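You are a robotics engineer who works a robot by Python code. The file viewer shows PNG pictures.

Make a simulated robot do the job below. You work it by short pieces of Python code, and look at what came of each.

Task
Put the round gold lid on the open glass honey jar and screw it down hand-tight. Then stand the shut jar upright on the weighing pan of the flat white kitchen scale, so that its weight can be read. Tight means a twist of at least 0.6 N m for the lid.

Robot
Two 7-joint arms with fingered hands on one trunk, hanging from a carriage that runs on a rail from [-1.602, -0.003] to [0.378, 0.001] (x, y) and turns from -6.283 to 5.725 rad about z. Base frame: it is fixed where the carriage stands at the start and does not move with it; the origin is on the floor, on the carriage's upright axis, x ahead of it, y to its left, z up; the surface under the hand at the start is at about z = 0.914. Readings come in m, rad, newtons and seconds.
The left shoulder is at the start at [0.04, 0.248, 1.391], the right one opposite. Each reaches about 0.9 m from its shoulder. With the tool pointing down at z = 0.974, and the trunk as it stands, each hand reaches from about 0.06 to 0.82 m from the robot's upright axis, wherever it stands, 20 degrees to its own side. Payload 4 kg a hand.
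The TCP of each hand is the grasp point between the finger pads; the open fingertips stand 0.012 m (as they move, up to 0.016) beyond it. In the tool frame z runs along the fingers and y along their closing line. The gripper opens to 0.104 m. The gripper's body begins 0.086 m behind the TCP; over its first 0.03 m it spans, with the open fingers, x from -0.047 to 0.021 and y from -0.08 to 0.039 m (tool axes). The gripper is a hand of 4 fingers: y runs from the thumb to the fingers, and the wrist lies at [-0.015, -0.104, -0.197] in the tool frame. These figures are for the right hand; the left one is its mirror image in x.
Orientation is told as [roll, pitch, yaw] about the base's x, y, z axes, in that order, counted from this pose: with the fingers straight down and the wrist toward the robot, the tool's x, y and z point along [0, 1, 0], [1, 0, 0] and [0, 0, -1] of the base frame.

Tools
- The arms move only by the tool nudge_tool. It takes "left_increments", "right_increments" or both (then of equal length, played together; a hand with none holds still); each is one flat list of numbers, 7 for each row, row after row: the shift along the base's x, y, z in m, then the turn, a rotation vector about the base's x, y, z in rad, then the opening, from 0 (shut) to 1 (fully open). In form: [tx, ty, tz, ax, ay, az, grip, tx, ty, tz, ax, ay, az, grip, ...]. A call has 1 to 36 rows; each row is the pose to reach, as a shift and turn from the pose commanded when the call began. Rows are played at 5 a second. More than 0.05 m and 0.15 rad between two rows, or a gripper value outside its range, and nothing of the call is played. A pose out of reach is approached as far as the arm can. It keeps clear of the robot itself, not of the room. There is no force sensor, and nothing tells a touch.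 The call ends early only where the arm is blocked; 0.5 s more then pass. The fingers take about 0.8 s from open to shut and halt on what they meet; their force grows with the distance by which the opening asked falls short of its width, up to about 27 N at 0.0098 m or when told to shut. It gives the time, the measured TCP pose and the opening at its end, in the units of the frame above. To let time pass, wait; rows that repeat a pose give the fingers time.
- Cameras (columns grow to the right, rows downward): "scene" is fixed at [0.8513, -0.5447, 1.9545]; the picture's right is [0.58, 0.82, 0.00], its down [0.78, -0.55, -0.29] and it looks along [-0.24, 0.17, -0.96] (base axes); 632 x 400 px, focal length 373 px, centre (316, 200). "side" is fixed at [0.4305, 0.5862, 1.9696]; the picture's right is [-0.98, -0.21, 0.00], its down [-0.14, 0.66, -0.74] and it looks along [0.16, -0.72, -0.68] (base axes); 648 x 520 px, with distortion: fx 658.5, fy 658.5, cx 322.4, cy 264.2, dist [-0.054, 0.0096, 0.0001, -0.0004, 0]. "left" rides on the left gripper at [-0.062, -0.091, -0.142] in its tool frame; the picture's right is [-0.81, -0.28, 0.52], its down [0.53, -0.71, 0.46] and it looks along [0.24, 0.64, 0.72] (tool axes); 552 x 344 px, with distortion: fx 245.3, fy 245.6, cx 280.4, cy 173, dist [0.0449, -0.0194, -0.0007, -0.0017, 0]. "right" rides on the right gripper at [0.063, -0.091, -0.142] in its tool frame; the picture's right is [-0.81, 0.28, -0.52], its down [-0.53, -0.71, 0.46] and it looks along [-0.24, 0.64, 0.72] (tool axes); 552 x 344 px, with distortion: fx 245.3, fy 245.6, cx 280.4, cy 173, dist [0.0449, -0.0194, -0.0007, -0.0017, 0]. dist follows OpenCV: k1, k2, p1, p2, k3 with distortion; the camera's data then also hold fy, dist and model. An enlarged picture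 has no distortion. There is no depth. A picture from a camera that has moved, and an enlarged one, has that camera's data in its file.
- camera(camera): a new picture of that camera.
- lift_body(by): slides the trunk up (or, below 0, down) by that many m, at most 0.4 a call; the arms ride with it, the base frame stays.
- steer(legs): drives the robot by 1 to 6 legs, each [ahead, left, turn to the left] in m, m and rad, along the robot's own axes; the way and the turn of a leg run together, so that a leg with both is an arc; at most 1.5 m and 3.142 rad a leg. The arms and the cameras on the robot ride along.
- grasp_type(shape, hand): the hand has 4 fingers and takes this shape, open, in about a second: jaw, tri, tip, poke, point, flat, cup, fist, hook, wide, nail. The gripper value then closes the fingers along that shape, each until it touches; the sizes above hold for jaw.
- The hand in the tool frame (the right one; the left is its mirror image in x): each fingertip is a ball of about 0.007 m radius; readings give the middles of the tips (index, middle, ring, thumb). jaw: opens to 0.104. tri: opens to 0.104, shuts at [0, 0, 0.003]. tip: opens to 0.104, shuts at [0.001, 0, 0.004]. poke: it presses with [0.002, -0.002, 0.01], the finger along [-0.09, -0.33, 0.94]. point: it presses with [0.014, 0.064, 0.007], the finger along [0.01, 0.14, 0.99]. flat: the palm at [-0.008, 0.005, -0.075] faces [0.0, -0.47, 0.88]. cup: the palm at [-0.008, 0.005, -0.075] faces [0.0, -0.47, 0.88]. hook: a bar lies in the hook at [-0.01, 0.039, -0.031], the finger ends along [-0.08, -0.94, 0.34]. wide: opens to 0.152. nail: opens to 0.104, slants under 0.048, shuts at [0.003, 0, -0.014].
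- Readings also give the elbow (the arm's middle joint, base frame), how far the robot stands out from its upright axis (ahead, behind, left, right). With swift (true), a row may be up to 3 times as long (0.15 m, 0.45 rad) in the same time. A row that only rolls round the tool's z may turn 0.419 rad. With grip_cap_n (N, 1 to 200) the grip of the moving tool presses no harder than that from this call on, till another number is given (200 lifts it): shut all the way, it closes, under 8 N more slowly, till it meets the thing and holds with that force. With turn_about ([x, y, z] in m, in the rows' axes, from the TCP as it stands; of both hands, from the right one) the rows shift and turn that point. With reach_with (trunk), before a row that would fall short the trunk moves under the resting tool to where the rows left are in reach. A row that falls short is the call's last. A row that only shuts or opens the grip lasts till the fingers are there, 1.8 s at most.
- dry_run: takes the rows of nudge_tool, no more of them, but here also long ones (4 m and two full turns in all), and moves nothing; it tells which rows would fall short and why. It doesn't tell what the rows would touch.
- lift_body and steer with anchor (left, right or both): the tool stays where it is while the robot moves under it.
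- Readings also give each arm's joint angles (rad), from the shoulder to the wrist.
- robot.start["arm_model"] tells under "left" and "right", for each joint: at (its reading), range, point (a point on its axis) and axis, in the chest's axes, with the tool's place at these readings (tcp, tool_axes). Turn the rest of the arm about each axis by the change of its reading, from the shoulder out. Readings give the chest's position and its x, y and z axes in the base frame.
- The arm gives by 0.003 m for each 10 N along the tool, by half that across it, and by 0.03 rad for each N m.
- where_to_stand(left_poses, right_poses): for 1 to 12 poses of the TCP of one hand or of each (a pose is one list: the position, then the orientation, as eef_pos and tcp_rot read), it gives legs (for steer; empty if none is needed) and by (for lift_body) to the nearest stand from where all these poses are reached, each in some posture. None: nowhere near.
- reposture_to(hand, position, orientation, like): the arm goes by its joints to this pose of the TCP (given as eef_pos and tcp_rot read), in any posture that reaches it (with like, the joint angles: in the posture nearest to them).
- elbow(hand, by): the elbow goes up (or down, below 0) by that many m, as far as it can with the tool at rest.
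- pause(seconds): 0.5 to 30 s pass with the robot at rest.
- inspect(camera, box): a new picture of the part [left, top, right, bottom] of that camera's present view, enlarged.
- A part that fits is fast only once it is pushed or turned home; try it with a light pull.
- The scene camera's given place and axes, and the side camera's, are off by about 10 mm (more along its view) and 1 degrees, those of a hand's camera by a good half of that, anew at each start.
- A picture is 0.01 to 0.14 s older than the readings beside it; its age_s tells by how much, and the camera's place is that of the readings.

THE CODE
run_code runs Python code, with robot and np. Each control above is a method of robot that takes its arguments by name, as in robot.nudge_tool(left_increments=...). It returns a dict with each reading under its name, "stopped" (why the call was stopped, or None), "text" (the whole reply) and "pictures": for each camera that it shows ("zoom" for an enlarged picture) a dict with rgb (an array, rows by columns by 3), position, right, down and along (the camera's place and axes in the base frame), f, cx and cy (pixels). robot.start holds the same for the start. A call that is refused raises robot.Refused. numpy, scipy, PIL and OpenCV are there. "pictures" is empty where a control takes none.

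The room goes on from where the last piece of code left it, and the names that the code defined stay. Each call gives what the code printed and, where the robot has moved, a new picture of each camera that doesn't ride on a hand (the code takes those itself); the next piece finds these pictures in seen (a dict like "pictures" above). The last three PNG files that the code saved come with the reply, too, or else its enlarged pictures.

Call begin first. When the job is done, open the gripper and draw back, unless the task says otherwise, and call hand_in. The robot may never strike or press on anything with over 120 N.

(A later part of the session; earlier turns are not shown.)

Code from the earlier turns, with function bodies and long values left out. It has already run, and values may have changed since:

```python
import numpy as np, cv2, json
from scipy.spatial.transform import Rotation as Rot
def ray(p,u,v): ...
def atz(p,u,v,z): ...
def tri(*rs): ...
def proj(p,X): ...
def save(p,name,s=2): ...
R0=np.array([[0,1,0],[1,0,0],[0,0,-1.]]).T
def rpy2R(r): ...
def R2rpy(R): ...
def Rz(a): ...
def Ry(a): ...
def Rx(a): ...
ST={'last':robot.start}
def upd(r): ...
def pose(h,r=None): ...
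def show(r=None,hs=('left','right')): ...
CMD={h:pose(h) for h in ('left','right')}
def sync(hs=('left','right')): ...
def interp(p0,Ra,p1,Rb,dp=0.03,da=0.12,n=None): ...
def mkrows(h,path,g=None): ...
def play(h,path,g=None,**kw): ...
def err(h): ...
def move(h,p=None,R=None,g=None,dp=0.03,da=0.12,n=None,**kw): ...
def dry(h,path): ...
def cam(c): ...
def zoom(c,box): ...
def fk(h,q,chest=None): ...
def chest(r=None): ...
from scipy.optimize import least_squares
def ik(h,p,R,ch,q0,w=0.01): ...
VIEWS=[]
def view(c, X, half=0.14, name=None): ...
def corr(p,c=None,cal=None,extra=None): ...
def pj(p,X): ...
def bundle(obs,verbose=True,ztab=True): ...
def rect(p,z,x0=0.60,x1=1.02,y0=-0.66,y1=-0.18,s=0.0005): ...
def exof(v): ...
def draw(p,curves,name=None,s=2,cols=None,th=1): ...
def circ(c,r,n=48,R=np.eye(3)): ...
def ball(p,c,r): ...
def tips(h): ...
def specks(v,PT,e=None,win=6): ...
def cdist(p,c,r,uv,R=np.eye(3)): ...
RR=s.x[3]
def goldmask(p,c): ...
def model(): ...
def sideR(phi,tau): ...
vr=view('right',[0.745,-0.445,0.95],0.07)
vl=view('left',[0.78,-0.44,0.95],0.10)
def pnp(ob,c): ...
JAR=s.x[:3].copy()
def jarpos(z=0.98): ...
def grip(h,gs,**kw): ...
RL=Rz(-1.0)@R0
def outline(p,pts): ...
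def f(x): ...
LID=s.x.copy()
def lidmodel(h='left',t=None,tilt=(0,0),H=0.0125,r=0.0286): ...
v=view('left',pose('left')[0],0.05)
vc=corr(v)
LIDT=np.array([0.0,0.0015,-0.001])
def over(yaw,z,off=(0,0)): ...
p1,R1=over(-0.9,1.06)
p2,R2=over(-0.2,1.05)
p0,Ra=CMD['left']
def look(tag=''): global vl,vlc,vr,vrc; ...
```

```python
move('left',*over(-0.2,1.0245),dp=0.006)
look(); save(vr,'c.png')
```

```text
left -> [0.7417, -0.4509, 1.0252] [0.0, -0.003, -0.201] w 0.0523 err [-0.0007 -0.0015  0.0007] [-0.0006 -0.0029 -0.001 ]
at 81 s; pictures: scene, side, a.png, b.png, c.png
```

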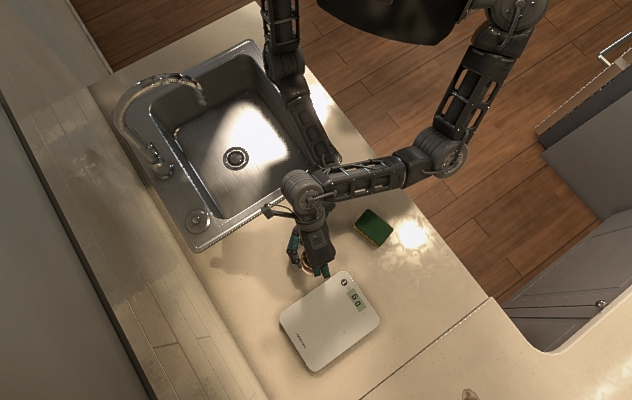

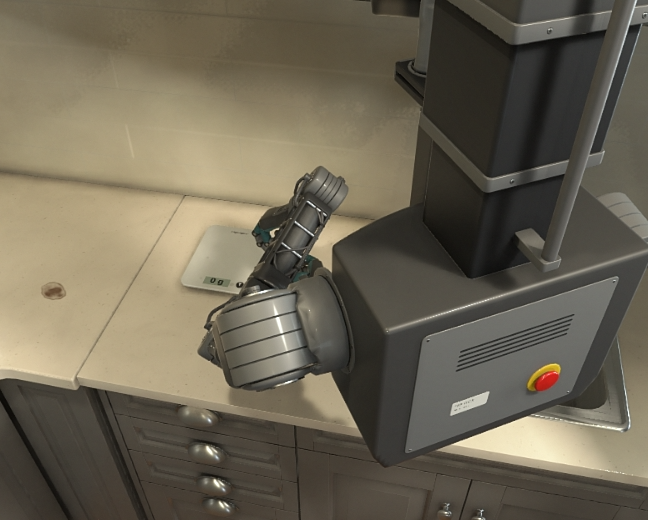

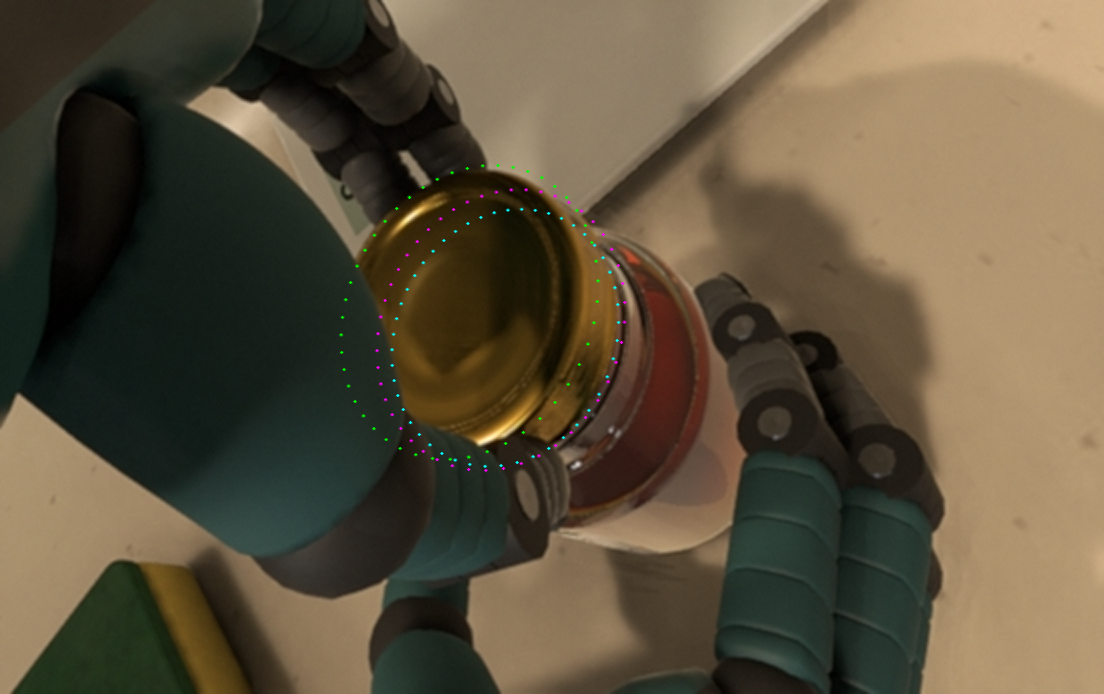

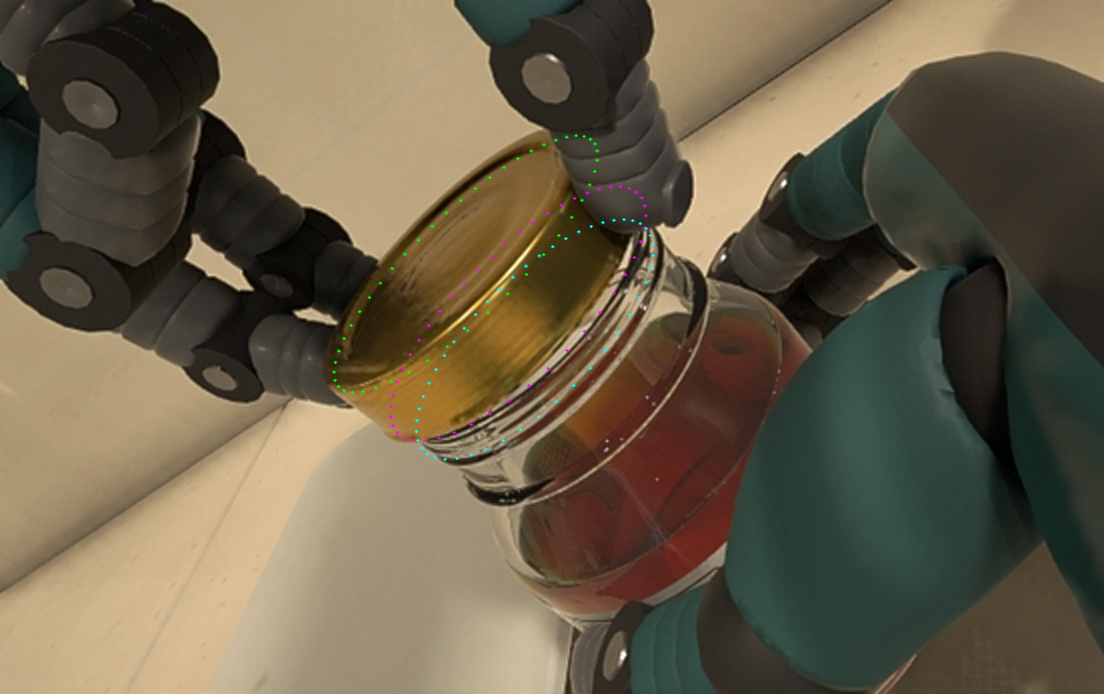

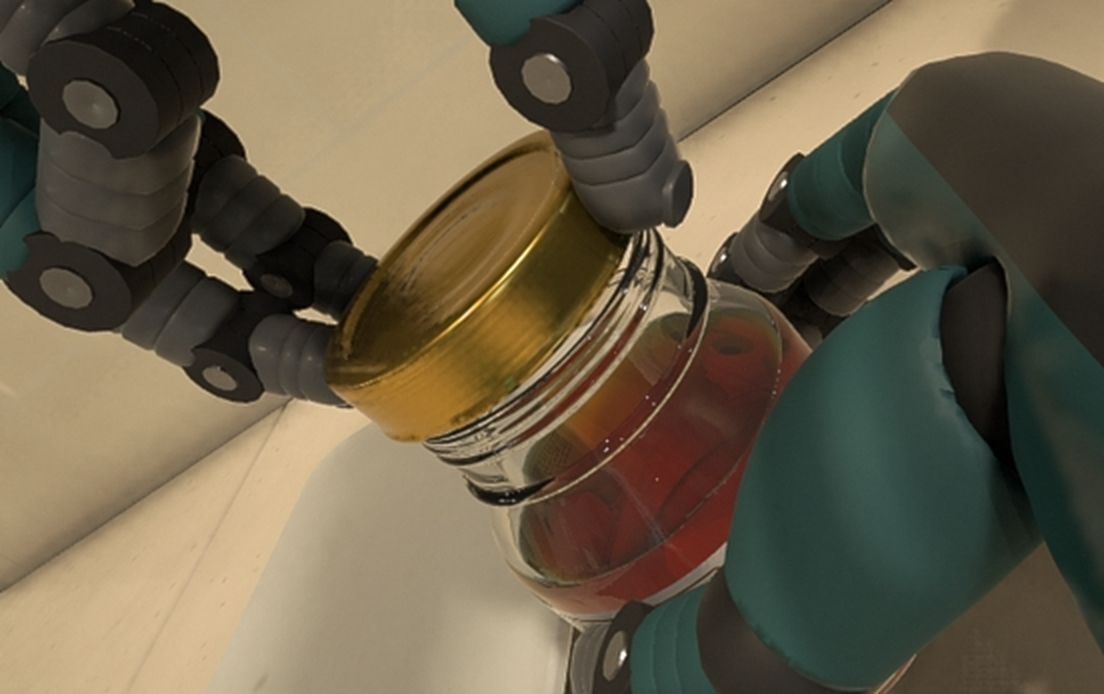

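```python
def sil(p,pts3,uv):
    q=pj(p,pts3).astype(np.float32); hull=cv2.convexHull(q)
    return np.array([-cv2.pointPolygonTest(hull,(float(a[0]),float(a[1])),True) for a in uv])
def cyl(c,tilt,r,H,n=120):
    R=Rot.from_rotvec([tilt[0],tilt[1],0]).as_matrix(); c=np.array(c)
    return np.r_[circ(c-R[:,2]*0.0012,r,n,R),circ(c,r-0.0012,n,R),circ(c-R[:,2]*H,r,n,R)]
uvR=np.array([(545,131),(480,168),(420,218),(375,268),(340,322),(327,365),(330,385),(355,410),(383,436),(405,442),(450,428),(500,402),(550,358),(595,300),(620,262),(632,235)])/2.
uvL=np.array([(360,255),(400,205),(440,177),(485,170),(530,180),(570,210),(600,245),(617,290),(617,340),(603,385),(580,418),(555,442)])/2.
f=lambda x:np.r_[sil(vrc,cyl(x[:3],x[3:5],x[5],x[6]),uvR),sil(vlc,cyl(x[:3],x[3:5],x[5],x[6]),uvL),(x[5]-0.0286)/0.0005,(x[6]-0.0135)/0.001]
def lsq(f,x0,step):
    x0=np.array(x0,float); step=np.array(step,float)
    def jac(x): return np.stack([(f(x+np.eye(len(x))[i]*step[i])-f(x-np.eye(len(x))[i]*step[i]))/(2*step[i]) for i in range(len(x))],1)
    return least_squares(f,x0,jac=jac,x_scale=step)
s=lsq(f,[JAR[0],JAR[1],1.027,0,0,0.0286,0.013],[1e-4]*3+[2e-3]*2+[1e-4]*2); print('lid',s.x,s.fun.std(),'tcp',pose('left')[0])
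# jar in the pictures one step before (same right camera pose)
vr0=corr(VIEWS[-3]); vl0=corr(VIEWS[-4])
rimR=np.array([(680,261),(610,288),(545,345),(495,415),(481,462),(715,275)])/2.
rimL=np.array([(600,243),(630,275),(647,320),(648,365),(630,415),(598,455),(560,478)])/2.
f2=lambda x:np.r_[cdist(vr0,x[:3],x[3],rimR),cdist(vl0,x[:3],x[3],rimL),(x[3]-0.0268)/0.0005]
s2=lsq(f2,[JAR[0],JAR[1],1.009,RR],[1e-4]*4); print('rim',s2.x,s2.fun)
beadR=np.array([(468,485),(485,502),(520,503),(600,458),(670,380),(703,320),(707,285),(690,262)])/2.
s3=lsq(lambda x:np.r_[cdist(vrc,x[:3],x[3],beadR),(x[3]-0.0275)/0.0005],[JAR[0],JAR[1],0.992,0.0275],[1e-4]*4); print('bead',s3.x,s3.fun)
print('right cam',vrc['position'],'left cam',vlc['position'])
```

```text
lid [ 0.7425 -0.4493  1.0289 -0.0233  0.0111  0.029   0.0125] 0.9910593757052456 tcp [ 0.7417 -0.4509  1.0252]
rim [ 0.7435 -0.4502  1.0106  0.0274] [-1.7821  0.7733  0.8846  0.5646 -0.4586 -0.3777  0.5397  0.1113  0.0124  0.2867 -0.1611  0.2751  1.0013  1.1944]
bead [ 0.7411 -0.4471  0.9984  0.0275] [-0.5008  0.4397  0.6113 -0.5854 -1.3558  0.5332  1.0841 -0.6919  0.0001]
right cam [ 0.6632 -0.328   1.0687] left cam [ 0.6534 -0.4915  1.1572]
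at 81 s; pictures: none, as the robot has not moved
```

```python
OFF=np.array([0.001,-0.0009])
RBOX=[150,90,330,260]
def rshot():
    p=dict(zoom('right',RBOX)); p['cam']='right'; return corr(p)
shots=[]
for z in (1.0245,1.021,1.019,1.017,1.015,1.013):
    move('left',*over(-0.2,z,OFF),dp=0.001); shots.append(rshot())
    print('   ',ST['last']['left_fingertips'],ST['last']['right_eef_pos'])
    if err('left')[0][2]>0.003: break
def montage(ps,name,cols=3,s=1.0,crop=None):
    ims=[p['rgb'] if isinstance(p,dict) else p for p in ps]
    if crop: ims=[i[crop[1]:crop[3],crop[0]:crop[2]] for i in ims]
    while len(ims)%cols: ims.append(ims[0]*0)
    im=np.vstack([np.hstack(ims[i:i+cols]) for i in range(0,len(ims),cols)]); save(im,name,s)
montage(shots,'a.png',3,1.2,crop=(80,0,480,347))
look()
montage(shots,'c.png',3,1.2,crop=(80,0,480,347))
```

```text
left -> [0.744, -0.4498, 1.025] [0.0, -0.005, -0.201] w 0.0523 err [0.0006 0.0005 0.0005] [-0.001  -0.0049 -0.001 ]
    [[-0.009, 0.0336, 0.0041], [0.0078, 0.0347, 0.0039], [0.0253, -0.0036, -0.065], [0.0, -0.034, 0.0035]] [0.742, -0.4484, 0.9601]
left -> [0.7444, -0.4516, 1.0219] [0.0, -0.005, -0.201] w 0.0523 err [ 0.001  -0.0013  0.0009] [-0.001  -0.0049 -0.001 ]
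    [[-0.009, 0.0336, 0.0041], [0.0084, 0.0342, 0.0024], [0.0253, -0.0036, -0.065], [0.0, -0.0331, 0.0035]] [0.742, -0.4484, 0.9601]
left -> [0.7424, -0.4508, 1.0182] [0.0, -0.003, -0.201] w 0.0522 err [-0.001  -0.0005 -0.0008] [-0.0006 -0.0029 -0.001 ]
    [[-0.009, 0.0336, 0.0041], [0.0084, 0.0342, 0.0024], [0.0253, -0.0036, -0.065], [0.0, -0.0331, 0.0035]] [0.742, -0.4483, 0.96]
left -> [0.742, -0.4517, 1.0173] [0.0, -0.005, -0.201] w 0.0517 err [-0.0014 -0.0014  0.0003] [-0.001  -0.0049 -0.001 ]
    [[-0.0089, 0.0328, 0.0041], [0.0093, 0.0328, 0.0031], [0.0253, -0.0036, -0.065], [0.0009, -0.0335, 0.003]] [0.742, -0.4483, 0.96]
left -> [0.7429, -0.4501, 1.0159] [0.0, -0.005, -0.201] w 0.0515 err [-0.0005  0.0002  0.0009] [-0.001  -0.0049 -0.001 ]
    [[-0.0089, 0.0328, 0.0041], [0.0098, 0.034, 0.0024], [0.0253, -0.0036, -0.065], [0.0009, -0.0335, 0.003]] [0.7421, -0.4484, 0.96]
left -> [0.7431, -0.4509, 1.0132] [0.001, 0.0, -0.199] w 0.0515 err [-0.0003 -0.0006  0.0002] [ 0.001  -0.0002  0.001 ]
    [[-0.0089, 0.0328, 0.0041], [0.0088, 0.0332, 0.0033], [0.0253, -0.0036, -0.065], [0.0009, -0.0335, 0.003]] [0.7421, -0.4485, 0.96]
at 87 s; pictures: scene, side, a.png, b.png, c.png
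```

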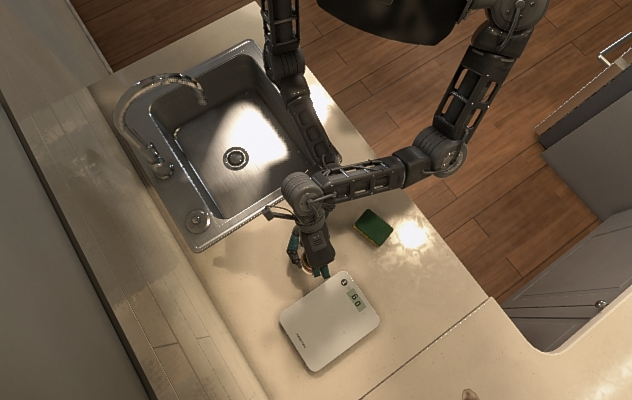

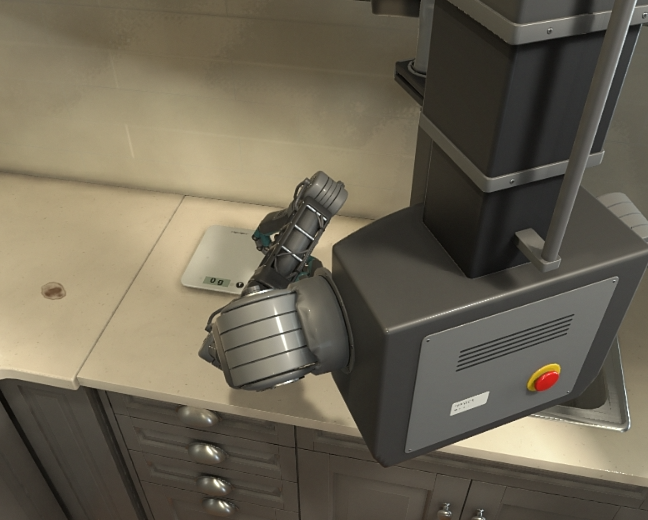

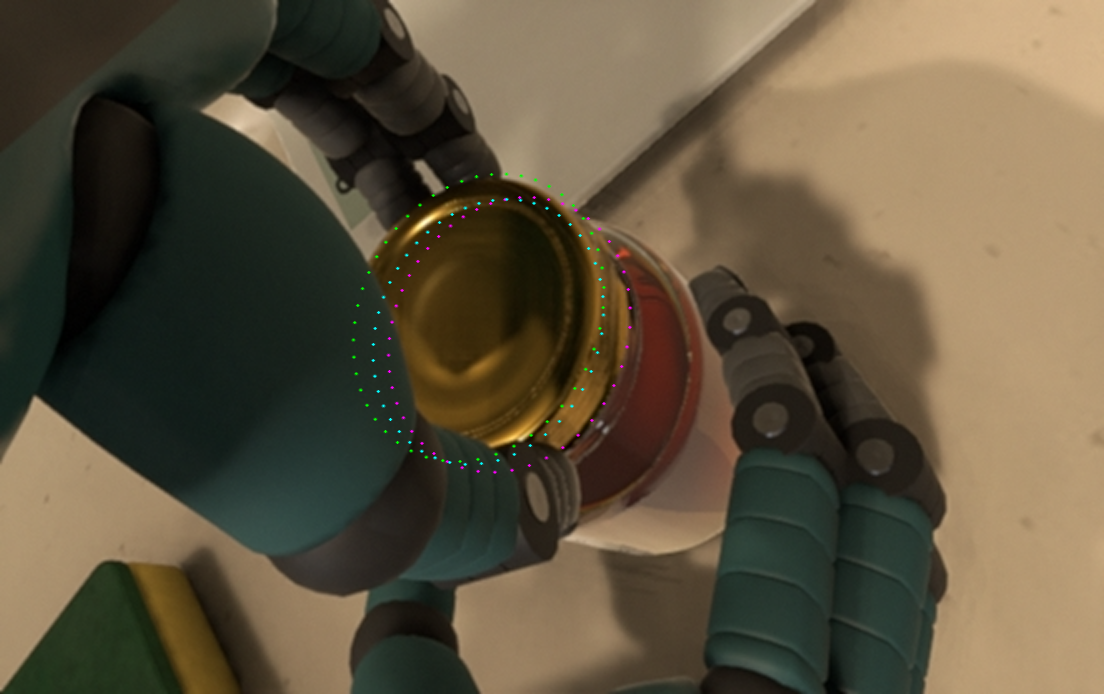

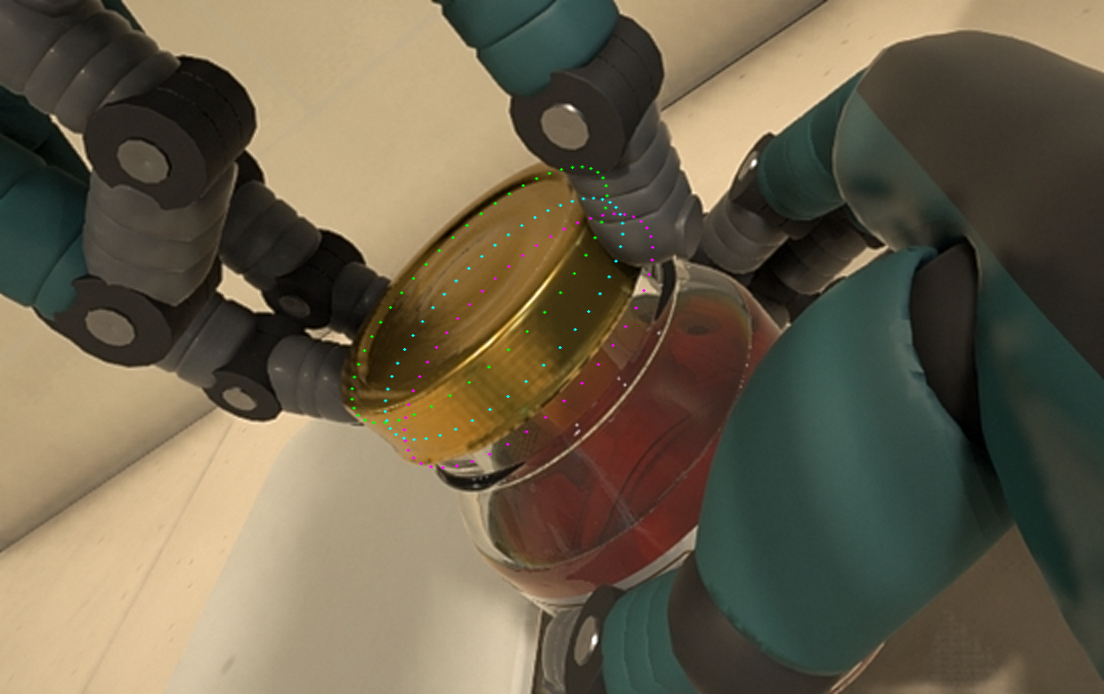

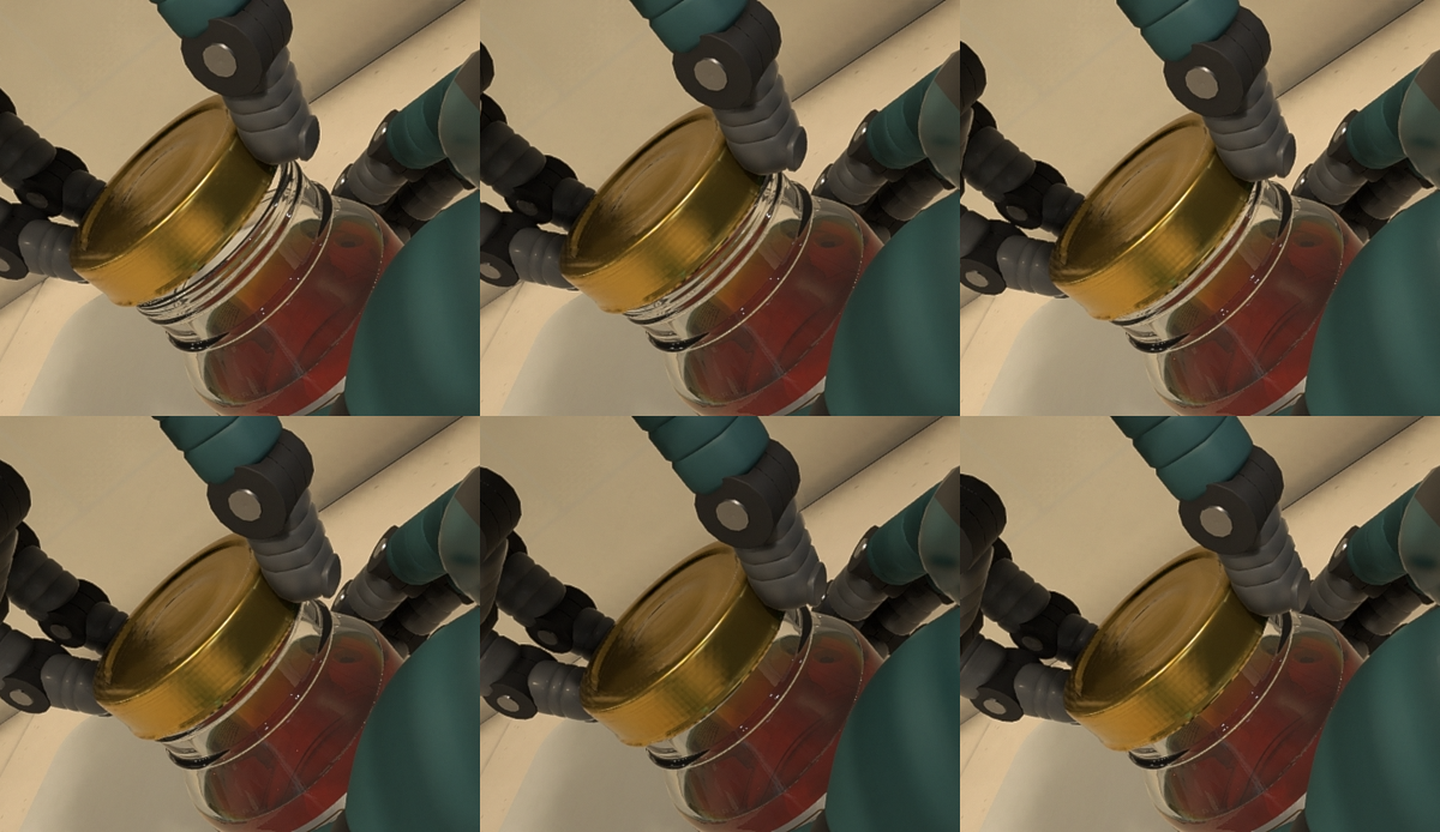

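```python
def goldm(p):
    hsv=cv2.cvtColor(cv2.GaussianBlur(p['rgb'],(0,0),0.7),cv2.COLOR_RGB2HSV)
    m=((hsv[...,1]>120)&(hsv[...,0]>13)&(hsv[...,0]<35)).astype(np.uint8)
    m=cv2.morphologyEx(m,cv2.MORPH_OPEN,np.ones((3,3)))
    n,lab,st,_=cv2.connectedComponentsWithStats(m); return lab==1+st[1:,4].argmax()
def lidtop(p,ref=None):
    # height of the lid's top from its far silhouette edge, with the lid on the jar's axis
    ref=ref or p; pts=np.argwhere(goldm(p))[:,::-1]+0.5
    ang=np.radians([-140,-135,-130]); Dd=np.stack([np.cos(ang),np.sin(ang)])
    su=np.sort(pts@Dd,0)[-8:].mean(0)
    zs_=np.arange(1.0,1.035,0.0005); m=np.array([(pj(ref,cyl([0.7435,-0.4502,z],(0,0),0.029,0.0125))@Dd).max(0) for z in zs_])
    return np.array([np.interp(su[i],m[:,i],zs_) for i in range(3)]).mean()
REF=shots[0]
print([round(lidtop(s_,REF),4) for s_ in shots])
for z in (1.0115,1.010,1.0085):
    move('left',*over(-0.2,z,OFF),dp=0.001); shots.append(rshot())
    print('   lid top',round(lidtop(shots[-1],REF),4),ST['last']['left_fingertips'],ST['last']['right_eef_pos'])
    if lidtop(shots[-2],REF)-lidtop(shots[-1],REF)<0.0004: break
montage(shots[-4:],'c.png',2,1.6,crop=(80,40,480,347))
```

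```text
[np.float64(1.0293), np.float64(1.0259), np.float64(1.023), np.float64(1.0216), np.float64(1.0191), np.float64(1.0177)]
left -> [0.7433, -0.4513, 1.0129] [0.001, 0.0, -0.199] w 0.0515 err [-0.0001 -0.001   0.0014] [ 0.001  -0.0002  0.001 ]
   lid top 1.0177 [[-0.0089, 0.0328, 0.0041], [0.0088, 0.0332, 0.0033], [0.0253, -0.0036, -0.065], [0.0009, -0.0335, 0.003]] [0.7422, -0.4487, 0.9599]
at 88 s; pictures: scene, side, c.png
```

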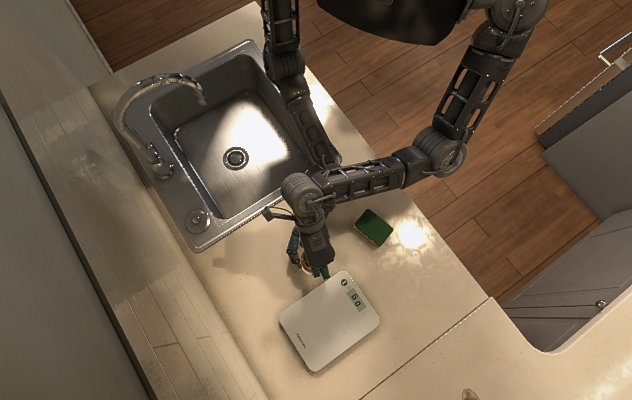

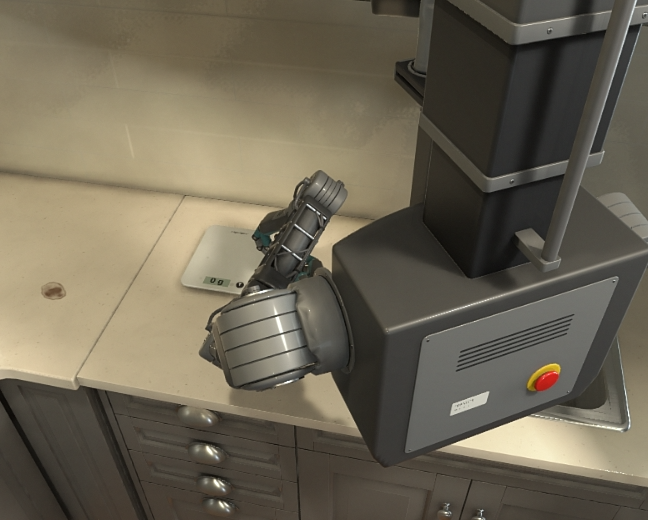

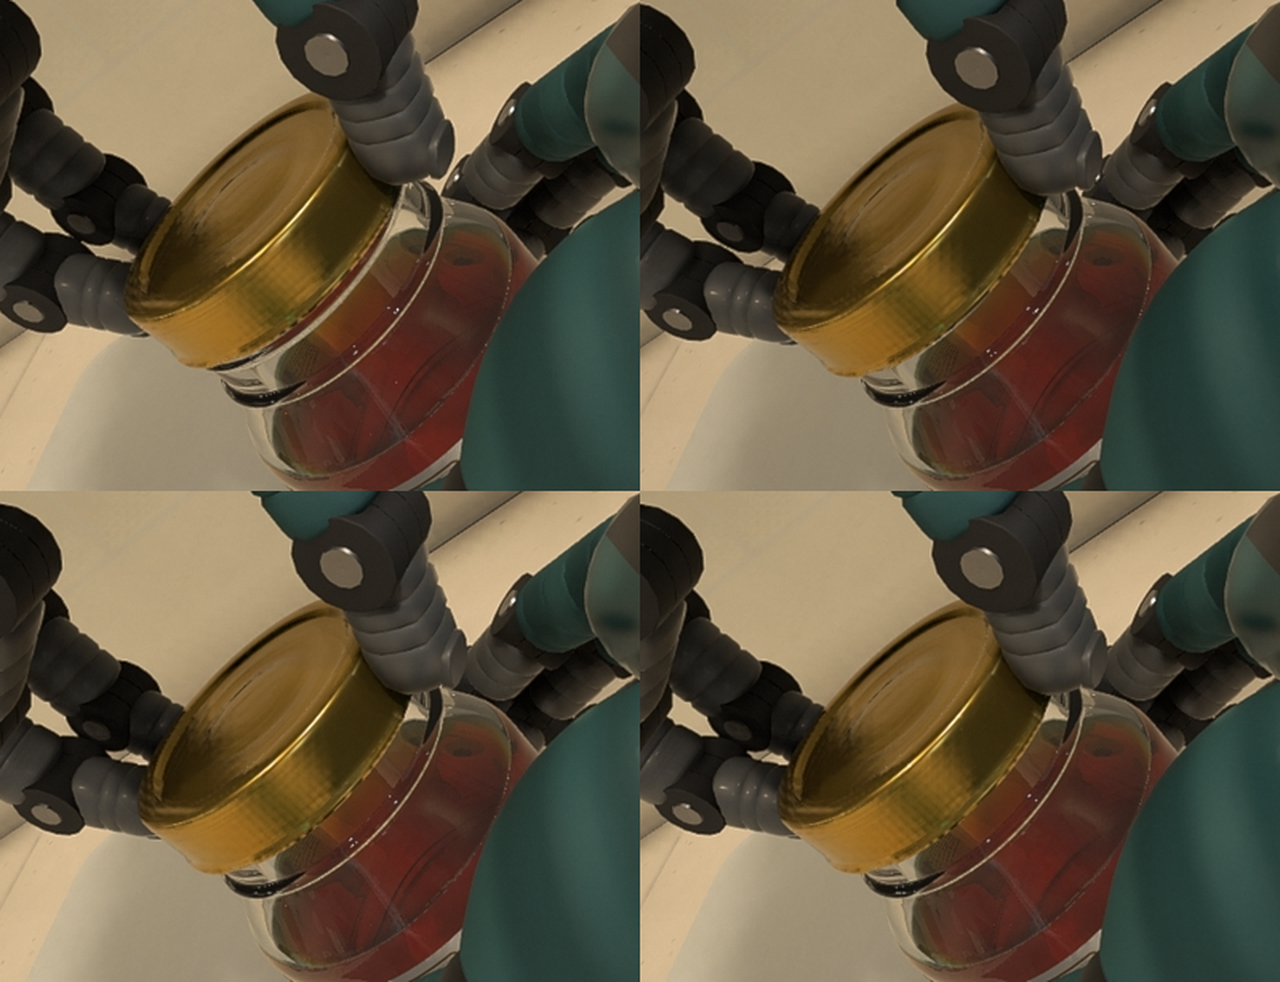

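```python
JAR[:2]=[0.7438,-0.4504]; LIDT=np.array([0.0,0.0005,-0.003])
YAW=-0.2; ZC=1.0115
def turn(to,z=None,step=0.1,**kw):
    global YAW,ZC
    z=ZC if z is None else z
    n=max(1,int(np.ceil(abs(to-YAW)/step-1e-6)))
    path=[over(YAW+(to-YAW)*i/n,ZC+(z-ZC)*i/n) for i in range(1,n+1)]
    r=play('left',path,**kw); YAW=to; ZC=z
    return status()
def status():
    s_=rshot(); shots.append(s_); r=ST['last']; e=err('left'); er=err('right')
    print('yaw %.2f'%YAW,'pos err',e[0]*1000,'rot err',e[1],'| right rot',er[1],'| lid top %.4f'%lidtop(s_,REF),'w',r['left_width'],'tipsx',[t[0] for t in r['left_fingertips']],'tipsz',[t[2] for t in r['left_fingertips']])
    return e,er
grip('left',[0,0],grip_cap_n=15)
shots=[]
for to in (-0.5,-0.8,-1.1,-1.4):
    e,er=turn(to,ZC-0.00015)
    if abs(e[1][2])>0.02 or np.abs(e[0]).max()>0.004: break
montage(shots[-4:],'c.png',2,1.6,crop=(80,40,480,347)); show()
```

```text
left w 0.0515 tips [[-0.0079, 0.0334, 0.004], [0.0088, 0.0332, 0.0033], [0.0253, -0.0036, -0.065], [0.0009, -0.0335, 0.003]] err [-0.0003 -0.001   0.0013] [ 0.001  -0.0002  0.001 ]
yaw -0.50 pos err [-0.2612 -1.0397  1.55  ] rot err [-0.0041 -0.0012  0.01  ] | right rot [-0.0042 -0.0056 -0.0071] | lid top 1.0180 w 0.0515 tipsx [-0.0079, 0.0088, 0.0253, -0.0004] tipsz [0.004, 0.0033, -0.065, 0.0029]
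yaw -0.80 pos err [ 0.6484 -1.1587  0.7   ] rot err [-0.0007 -0.0035  0.005 ] | right rot [-0.0026 -0.0041 -0.0011] | lid top 1.0178 w 0.0515 tipsx [-0.0079, 0.0088, 0.0253, -0.0003] tipsz [0.004, 0.0033, -0.065, 0.0029]
yaw -1.10 pos err [ 0.2268 -1.0456  0.65  ] rot err [ 0.0023 -0.0044  0.006 ] | right rot [-0.0026 -0.0041  0.0009] | lid top 1.0156 w 0.0515 tipsx [-0.0081, 0.0088, 0.0253, -0.0003] tipsz [0.0045, 0.0033, -0.065, 0.0029]
yaw -1.40 pos err [-0.015  -0.7927  0.6   ] rot err [-0.0007  0.0039  0.004 ] | right rot [-0.0026 -0.0041  0.0009] | lid top 1.0170 w 0.0515 tipsx [-0.0081, 0.0088, 0.0253, -0.0003] tipsz [0.0045, 0.0033, -0.065, 0.0029]
left pos [0.7437, -0.4507, 1.0115] rot [-0.004, 0.0, -1.396] w 0.0515 elbow [0.8054, -0.0013, 1.159] q [0.658, 0.429, -0.86, 1.655, 0.501, -1.19, 0.449]
right pos [0.7426, -0.4488, 0.9599] rot [1.209, -0.001, -1.919] w 0.0544 elbow [0.2588, -0.2236, 1.0729] q [0.201, -0.03, -0.831, 1.333, -1.133, -0.862, 2.772]
clock 91.9 robot [0.3707, -0.001, -0.988] chest [0.3694, 0.0014, 1.3871]
at 92 s; pictures: scene, side, c.png
```

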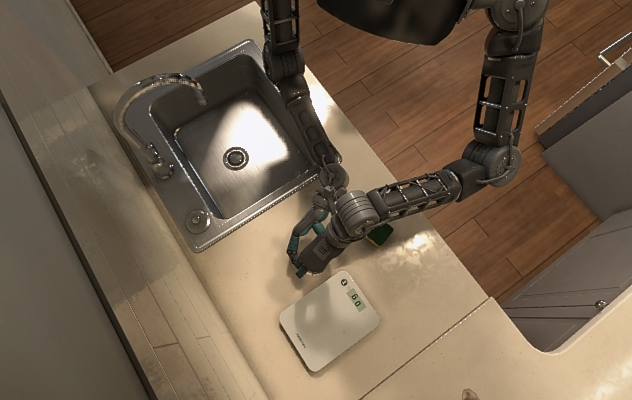

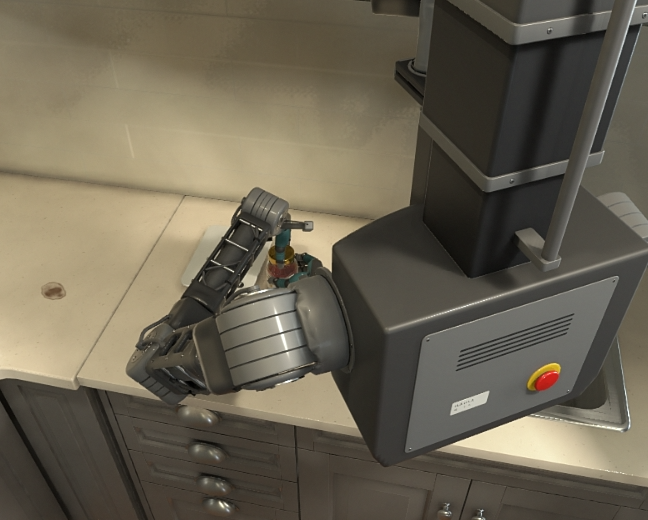

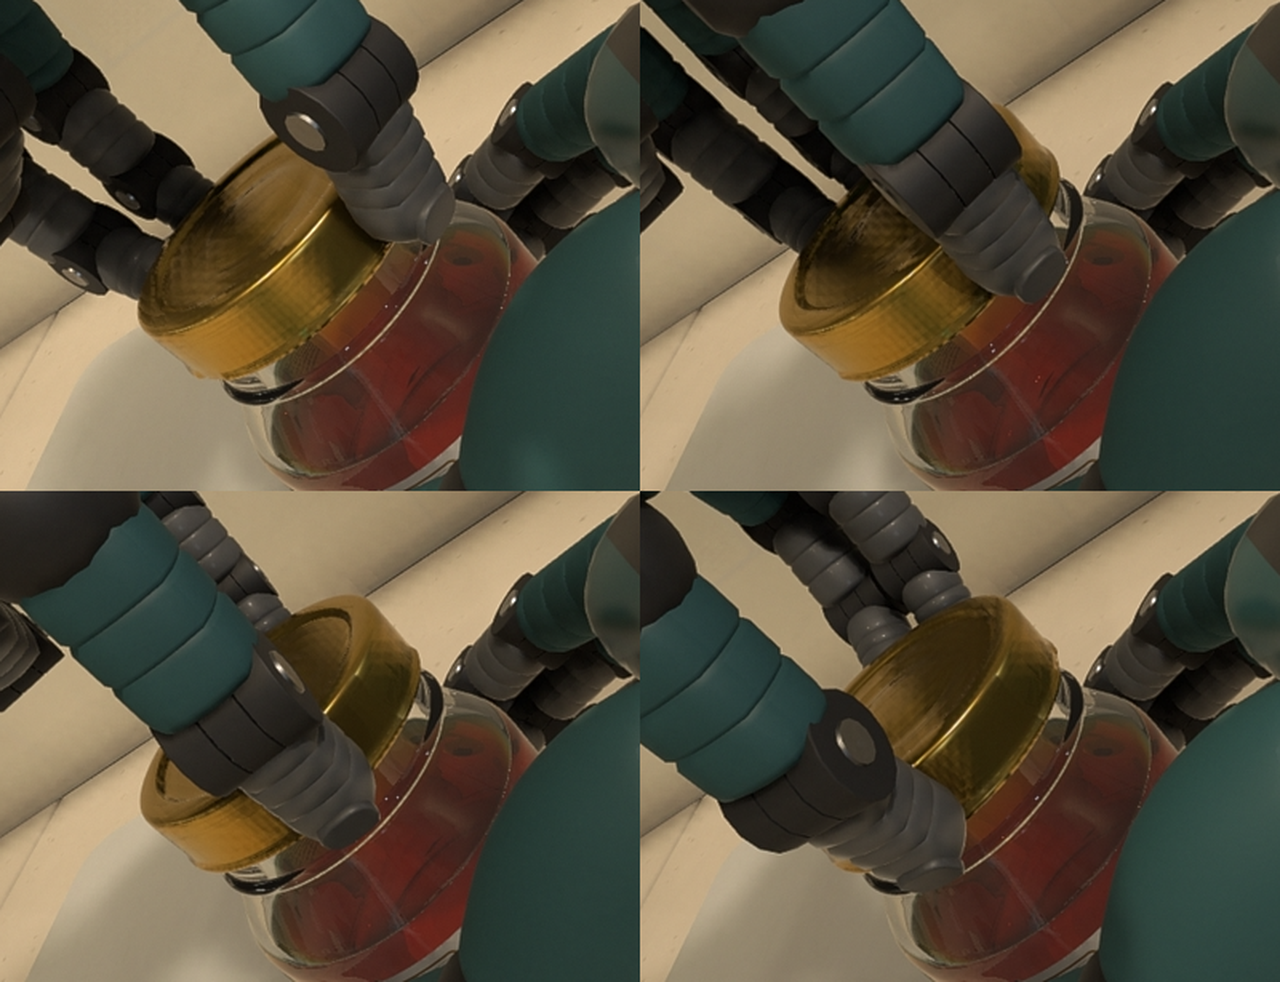

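```python
shots=[]
print(dry('left',[over(y,ZC) for y in np.arange(-1.5,-3.01,-0.1)]))
for to in (-1.7,-2.0,-2.3,-2.6,-2.9):
    e,er=turn(to,ZC-0.00022)
    if abs(e[1][2])>0.02 or np.abs(e[0]).max()>0.004 or ST['last']['stopped']: break
montage(shots[-4:],'c.png',2,1.6,crop=(80,40,480,347)); show()
```

```text
every row is in reach
left fingertips at the last pose, as now bent (base frame): [[0.711, -0.448, 1.007], [0.713, -0.465, 1.008], [0.752, -0.475, 1.076], [0.778, -0.446, 1.008]]
yaw -1.70 pos err [ 0.3356 -0.1958  0.52  ] rot err [0.0001 0.001  0.003 ] | right rot [-0.0016 -0.0044 -0.0011] | lid top 1.0169 w 0.0515 tipsx [-0.009, 0.0094, 0.0253, 0.0] tipsz [0.004, 0.003, -0.065, 0.0025]
yaw -2.00 pos err [ 0.2919 -0.1546  0.44  ] rot err [ 0.0014 -0.0017  0.008 ] | right rot [-0.0016 -0.0044  0.0009] | lid top 1.0166 w 0.0511 tipsx [-0.009, 0.0094, 0.0253, 0.0] tipsz [0.004, 0.003, -0.065, 0.0025]
yaw -2.30 pos err [-0.8331  0.7271  0.76  ] rot err [-0.0001  0.0014  0.006 ] | right rot [-0.0026 -0.0041  0.0009] | lid top 1.0164 w 0.0511 tipsx [-0.009, 0.0094, 0.0253, 0.0003] tipsz [0.004, 0.003, -0.065, 0.0027]
yaw -2.60 pos err [-0.8284 -0.6578  1.18  ] rot err [-0.0012  0.0039  0.006 ] | right rot [-0.0016 -0.0044  0.0009] | lid top 1.0163 w 0.0508 tipsx [-0.009, 0.0094, 0.0253, -0.0008] tipsz [0.004, 0.003, -0.065, 0.0035]
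yaw -2.90 pos err [-0.9855 -0.3196  1.3   ] rot err [-0.0024  0.0015  0.001 ] | right rot [-0.0001 -0.0061  0.0019] | lid top 1.0162 w 0.0507 tipsx [-0.009, 0.0085, 0.0253, -0.0008] tipsz [0.004, 0.0024, -0.065, 0.0035]
left pos [0.7433, -0.4506, 1.0111] rot [0.002, -0.002, -2.899] w 0.0507 elbow [0.8011, -0.0916, 1.224] q [0.977, 0.271, -0.929, 0.986, 1.494, -1.477, -1.419]
right pos [0.742, -0.449, 0.9615] rot [1.21, 0.002, -1.918] w 0.0545 elbow [0.2599, -0.2221, 1.0721] q [0.201, -0.03, -0.829, 1.339, -1.127, -0.862, 2.766]
clock 97.1 robot [0.3707, -0.001, -0.988] chest [0.3696, 0.0004, 1.3852]
at 97 s; pictures: scene, side, c.png
```

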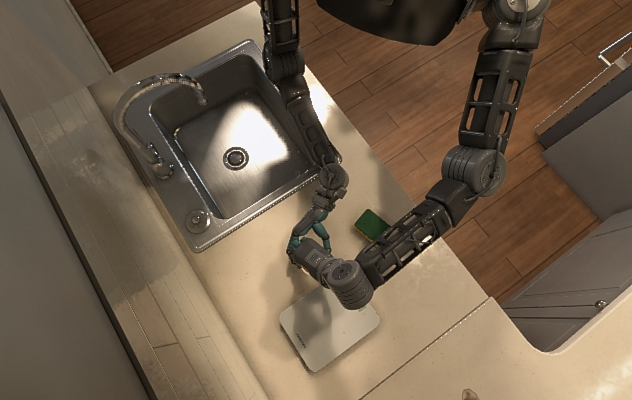

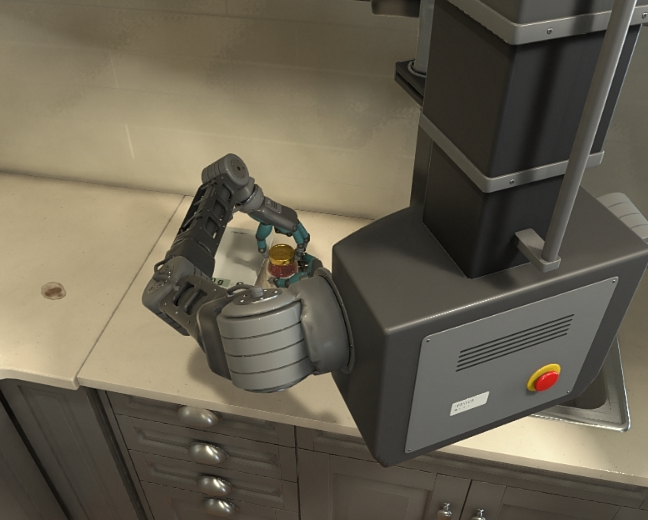

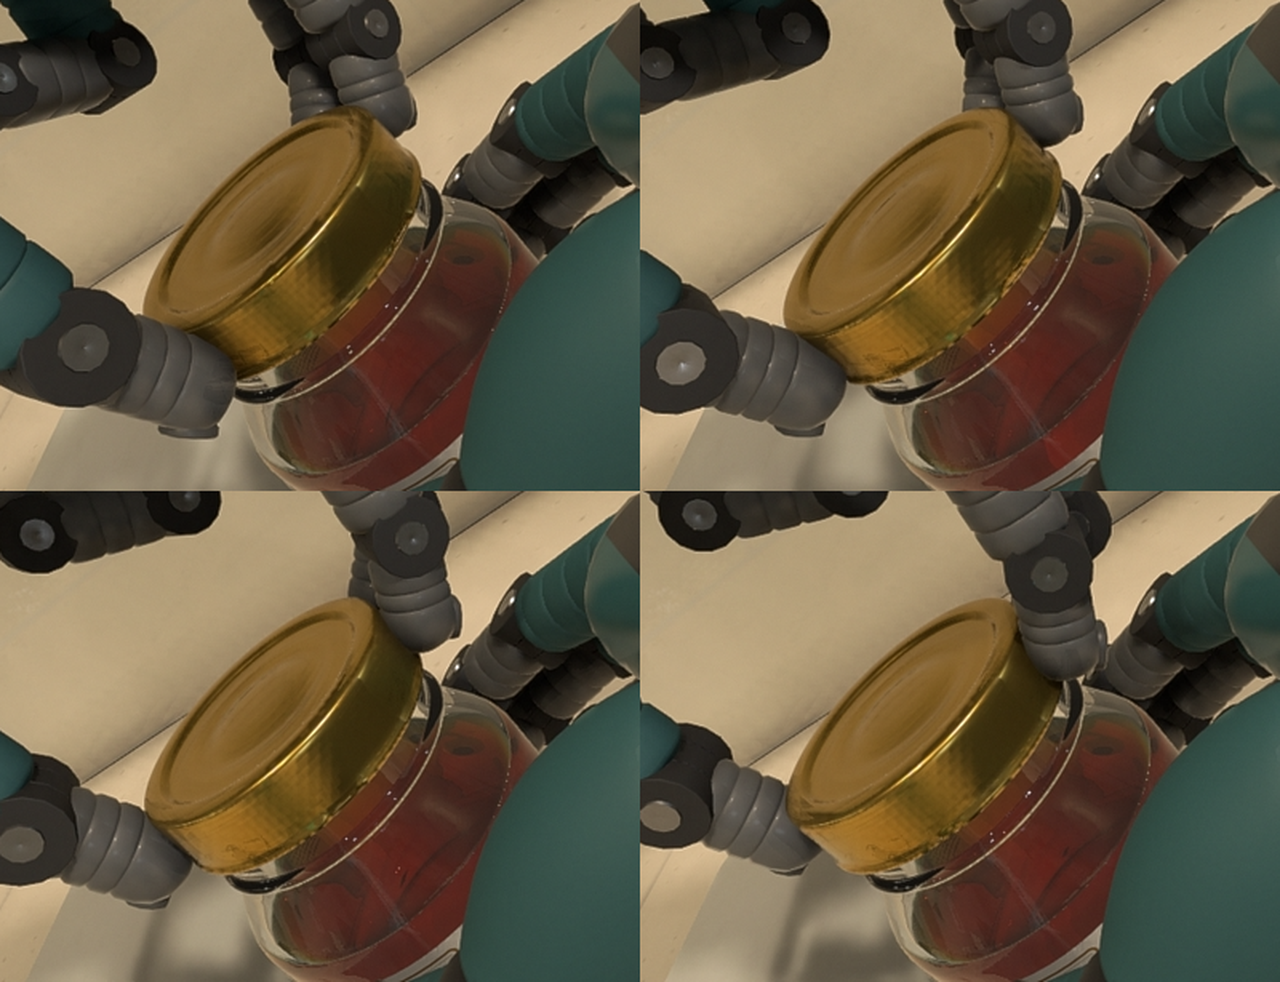

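```python
def regrip(to,z,cap=15):
    global YAW,ZC
    grip('left',[0.72,0.72])
    path=[over(YAW,ZC+0.004),over(YAW,ZC+0.008)]
    n=int(np.ceil(abs(to-YAW)/0.13)); path+=[over(YAW+(to-YAW)*i/n,ZC+0.008) for i in range(1,n+1)]
    path+=[over(to,(ZC+0.008+z)/2),over(to,z),over(to,z)]
    play('left',path); YAW=to; ZC=z
    status()
    grip('left',[0.62,0.55,0.48,0.42],grip_cap_n=5)
    grip('left',[0,0],grip_cap_n=cap)
    status()
shots=[]
regrip(-0.2,1.0100)
for to in (-0.5,-0.8,-1.1,-1.4):
    e,er=turn(to,ZC-0.00018)
    if abs(e[1][2])>0.02 or np.abs(e[0]).max()>0.004 or ST['last']['stopped']: break
montage(shots[-6:],'c.png',3,1.2,crop=(80,40,480,347)); show()
```

```text
left w 0.0761 tips [[-0.0085, 0.045, 0.0041], [0.0078, 0.0445, 0.0037], [0.0249, -0.0064, -0.0553], [-0.0001, -0.046, 0.0029]] err [-0.0005 -0.0024  0.0013] [-0.0019 -0.0005  0.001 ]
yaw -0.20 pos err [0.19   0.4007 0.1   ] rot err [0.0073 0.0006 0.006 ] | right rot [-0.0048 -0.0044  0.0049] | lid top 1.0162 w 0.0757 tipsx [-0.0088, 0.0077, 0.0249, -0.0001] tipsz [0.004, 0.0049, -0.0553, 0.0029]
left w 0.0533 tips [[-0.0092, 0.0339, 0.0039], [0.0089, 0.0327, 0.0043], [0.0254, -0.0064, -0.0626], [0.0, -0.0343, 0.0028]] err [0.0004 0.0002 0.0003] [ 0.0061 -0.0002  0.004 ]
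left w 0.0511 tips [[-0.0088, 0.0334, 0.0043], [0.0089, 0.0327, 0.0043], [0.0243, -0.0037, -0.0651], [-0.0012, -0.0327, 0.003]] err [0.0003 0.0001 0.0002] [ 0.0061 -0.0002  0.004 ]
yaw -0.20 pos err [0.29   0.1007 0.2   ] rot err [ 0.0061 -0.0002  0.004 ] | right rot [-0.0048 -0.0044  0.0049] | lid top 1.0161 w 0.0511 tipsx [-0.0088, 0.0089, 0.0243, -0.0012] tipsz [0.0043, 0.0043, -0.0651, 0.003]
yaw -0.50 pos err [-0.2612  0.4603 -0.42  ] rot err [ 0.0022 -0.0023  0.002 ] | right rot [-0.0035 -0.0038  0.0029] | lid top 1.0164 w 0.051 tipsx [-0.0088, 0.0089, 0.0243, -0.0012] tipsz [0.0043, 0.0043, -0.0651, 0.003]
yaw -0.80 pos err [-0.4516 -0.0587 -0.24  ] rot err [ 0.0042 -0.0015  0.003 ] | right rot [-0.0035 -0.0038  0.0029] | lid top 1.0165 w 0.0508 tipsx [-0.0088, 0.0089, 0.0243, -0.0012] tipsz [0.0043, 0.0041, -0.0651, 0.003]
yaw -1.10 pos err [-0.6732  0.1544 -0.26  ] rot err [ 0.0027 -0.0031  0.004 ] | right rot [-0.0035 -0.0038  0.0029] | lid top 1.0143 w 0.0505 tipsx [-0.0088, 0.0089, 0.0243, -0.0012] tipsz [0.0043, 0.0041, -0.0651, 0.003]
yaw -1.40 pos err [-1.015   0.3073 -0.28  ] rot err [ 0.0045 -0.0023  0.005 ] | right rot [-0.0035 -0.0038  0.0029] | lid top 1.0157 w 0.0505 tipsx [-0.0088, 0.0089, 0.0243, -0.0001] tipsz [0.0043, 0.0041, -0.0651, 0.0026]
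left pos [0.7427, -0.4496, 1.009] rot [0.003, 0.004, -1.395] w 0.0505 elbow [0.8119, -0.0037, 1.1649] q [0.688, 0.449, -0.908, 1.653, 0.517, -1.178, 0.478]
right pos [0.7442, -0.449, 0.9609] rot [1.209, -0.002, -1.917] w 0.0546 elbow [0.259, -0.2233, 1.0723] q [0.201, -0.028, -0.831, 1.34, -1.129, -0.862, 2.766]
clock 110.6 robot [0.3707, -0.001, -0.988] chest [0.3694, 0.0004, 1.3849]
at 111 s; pictures: scene, side, c.png
```

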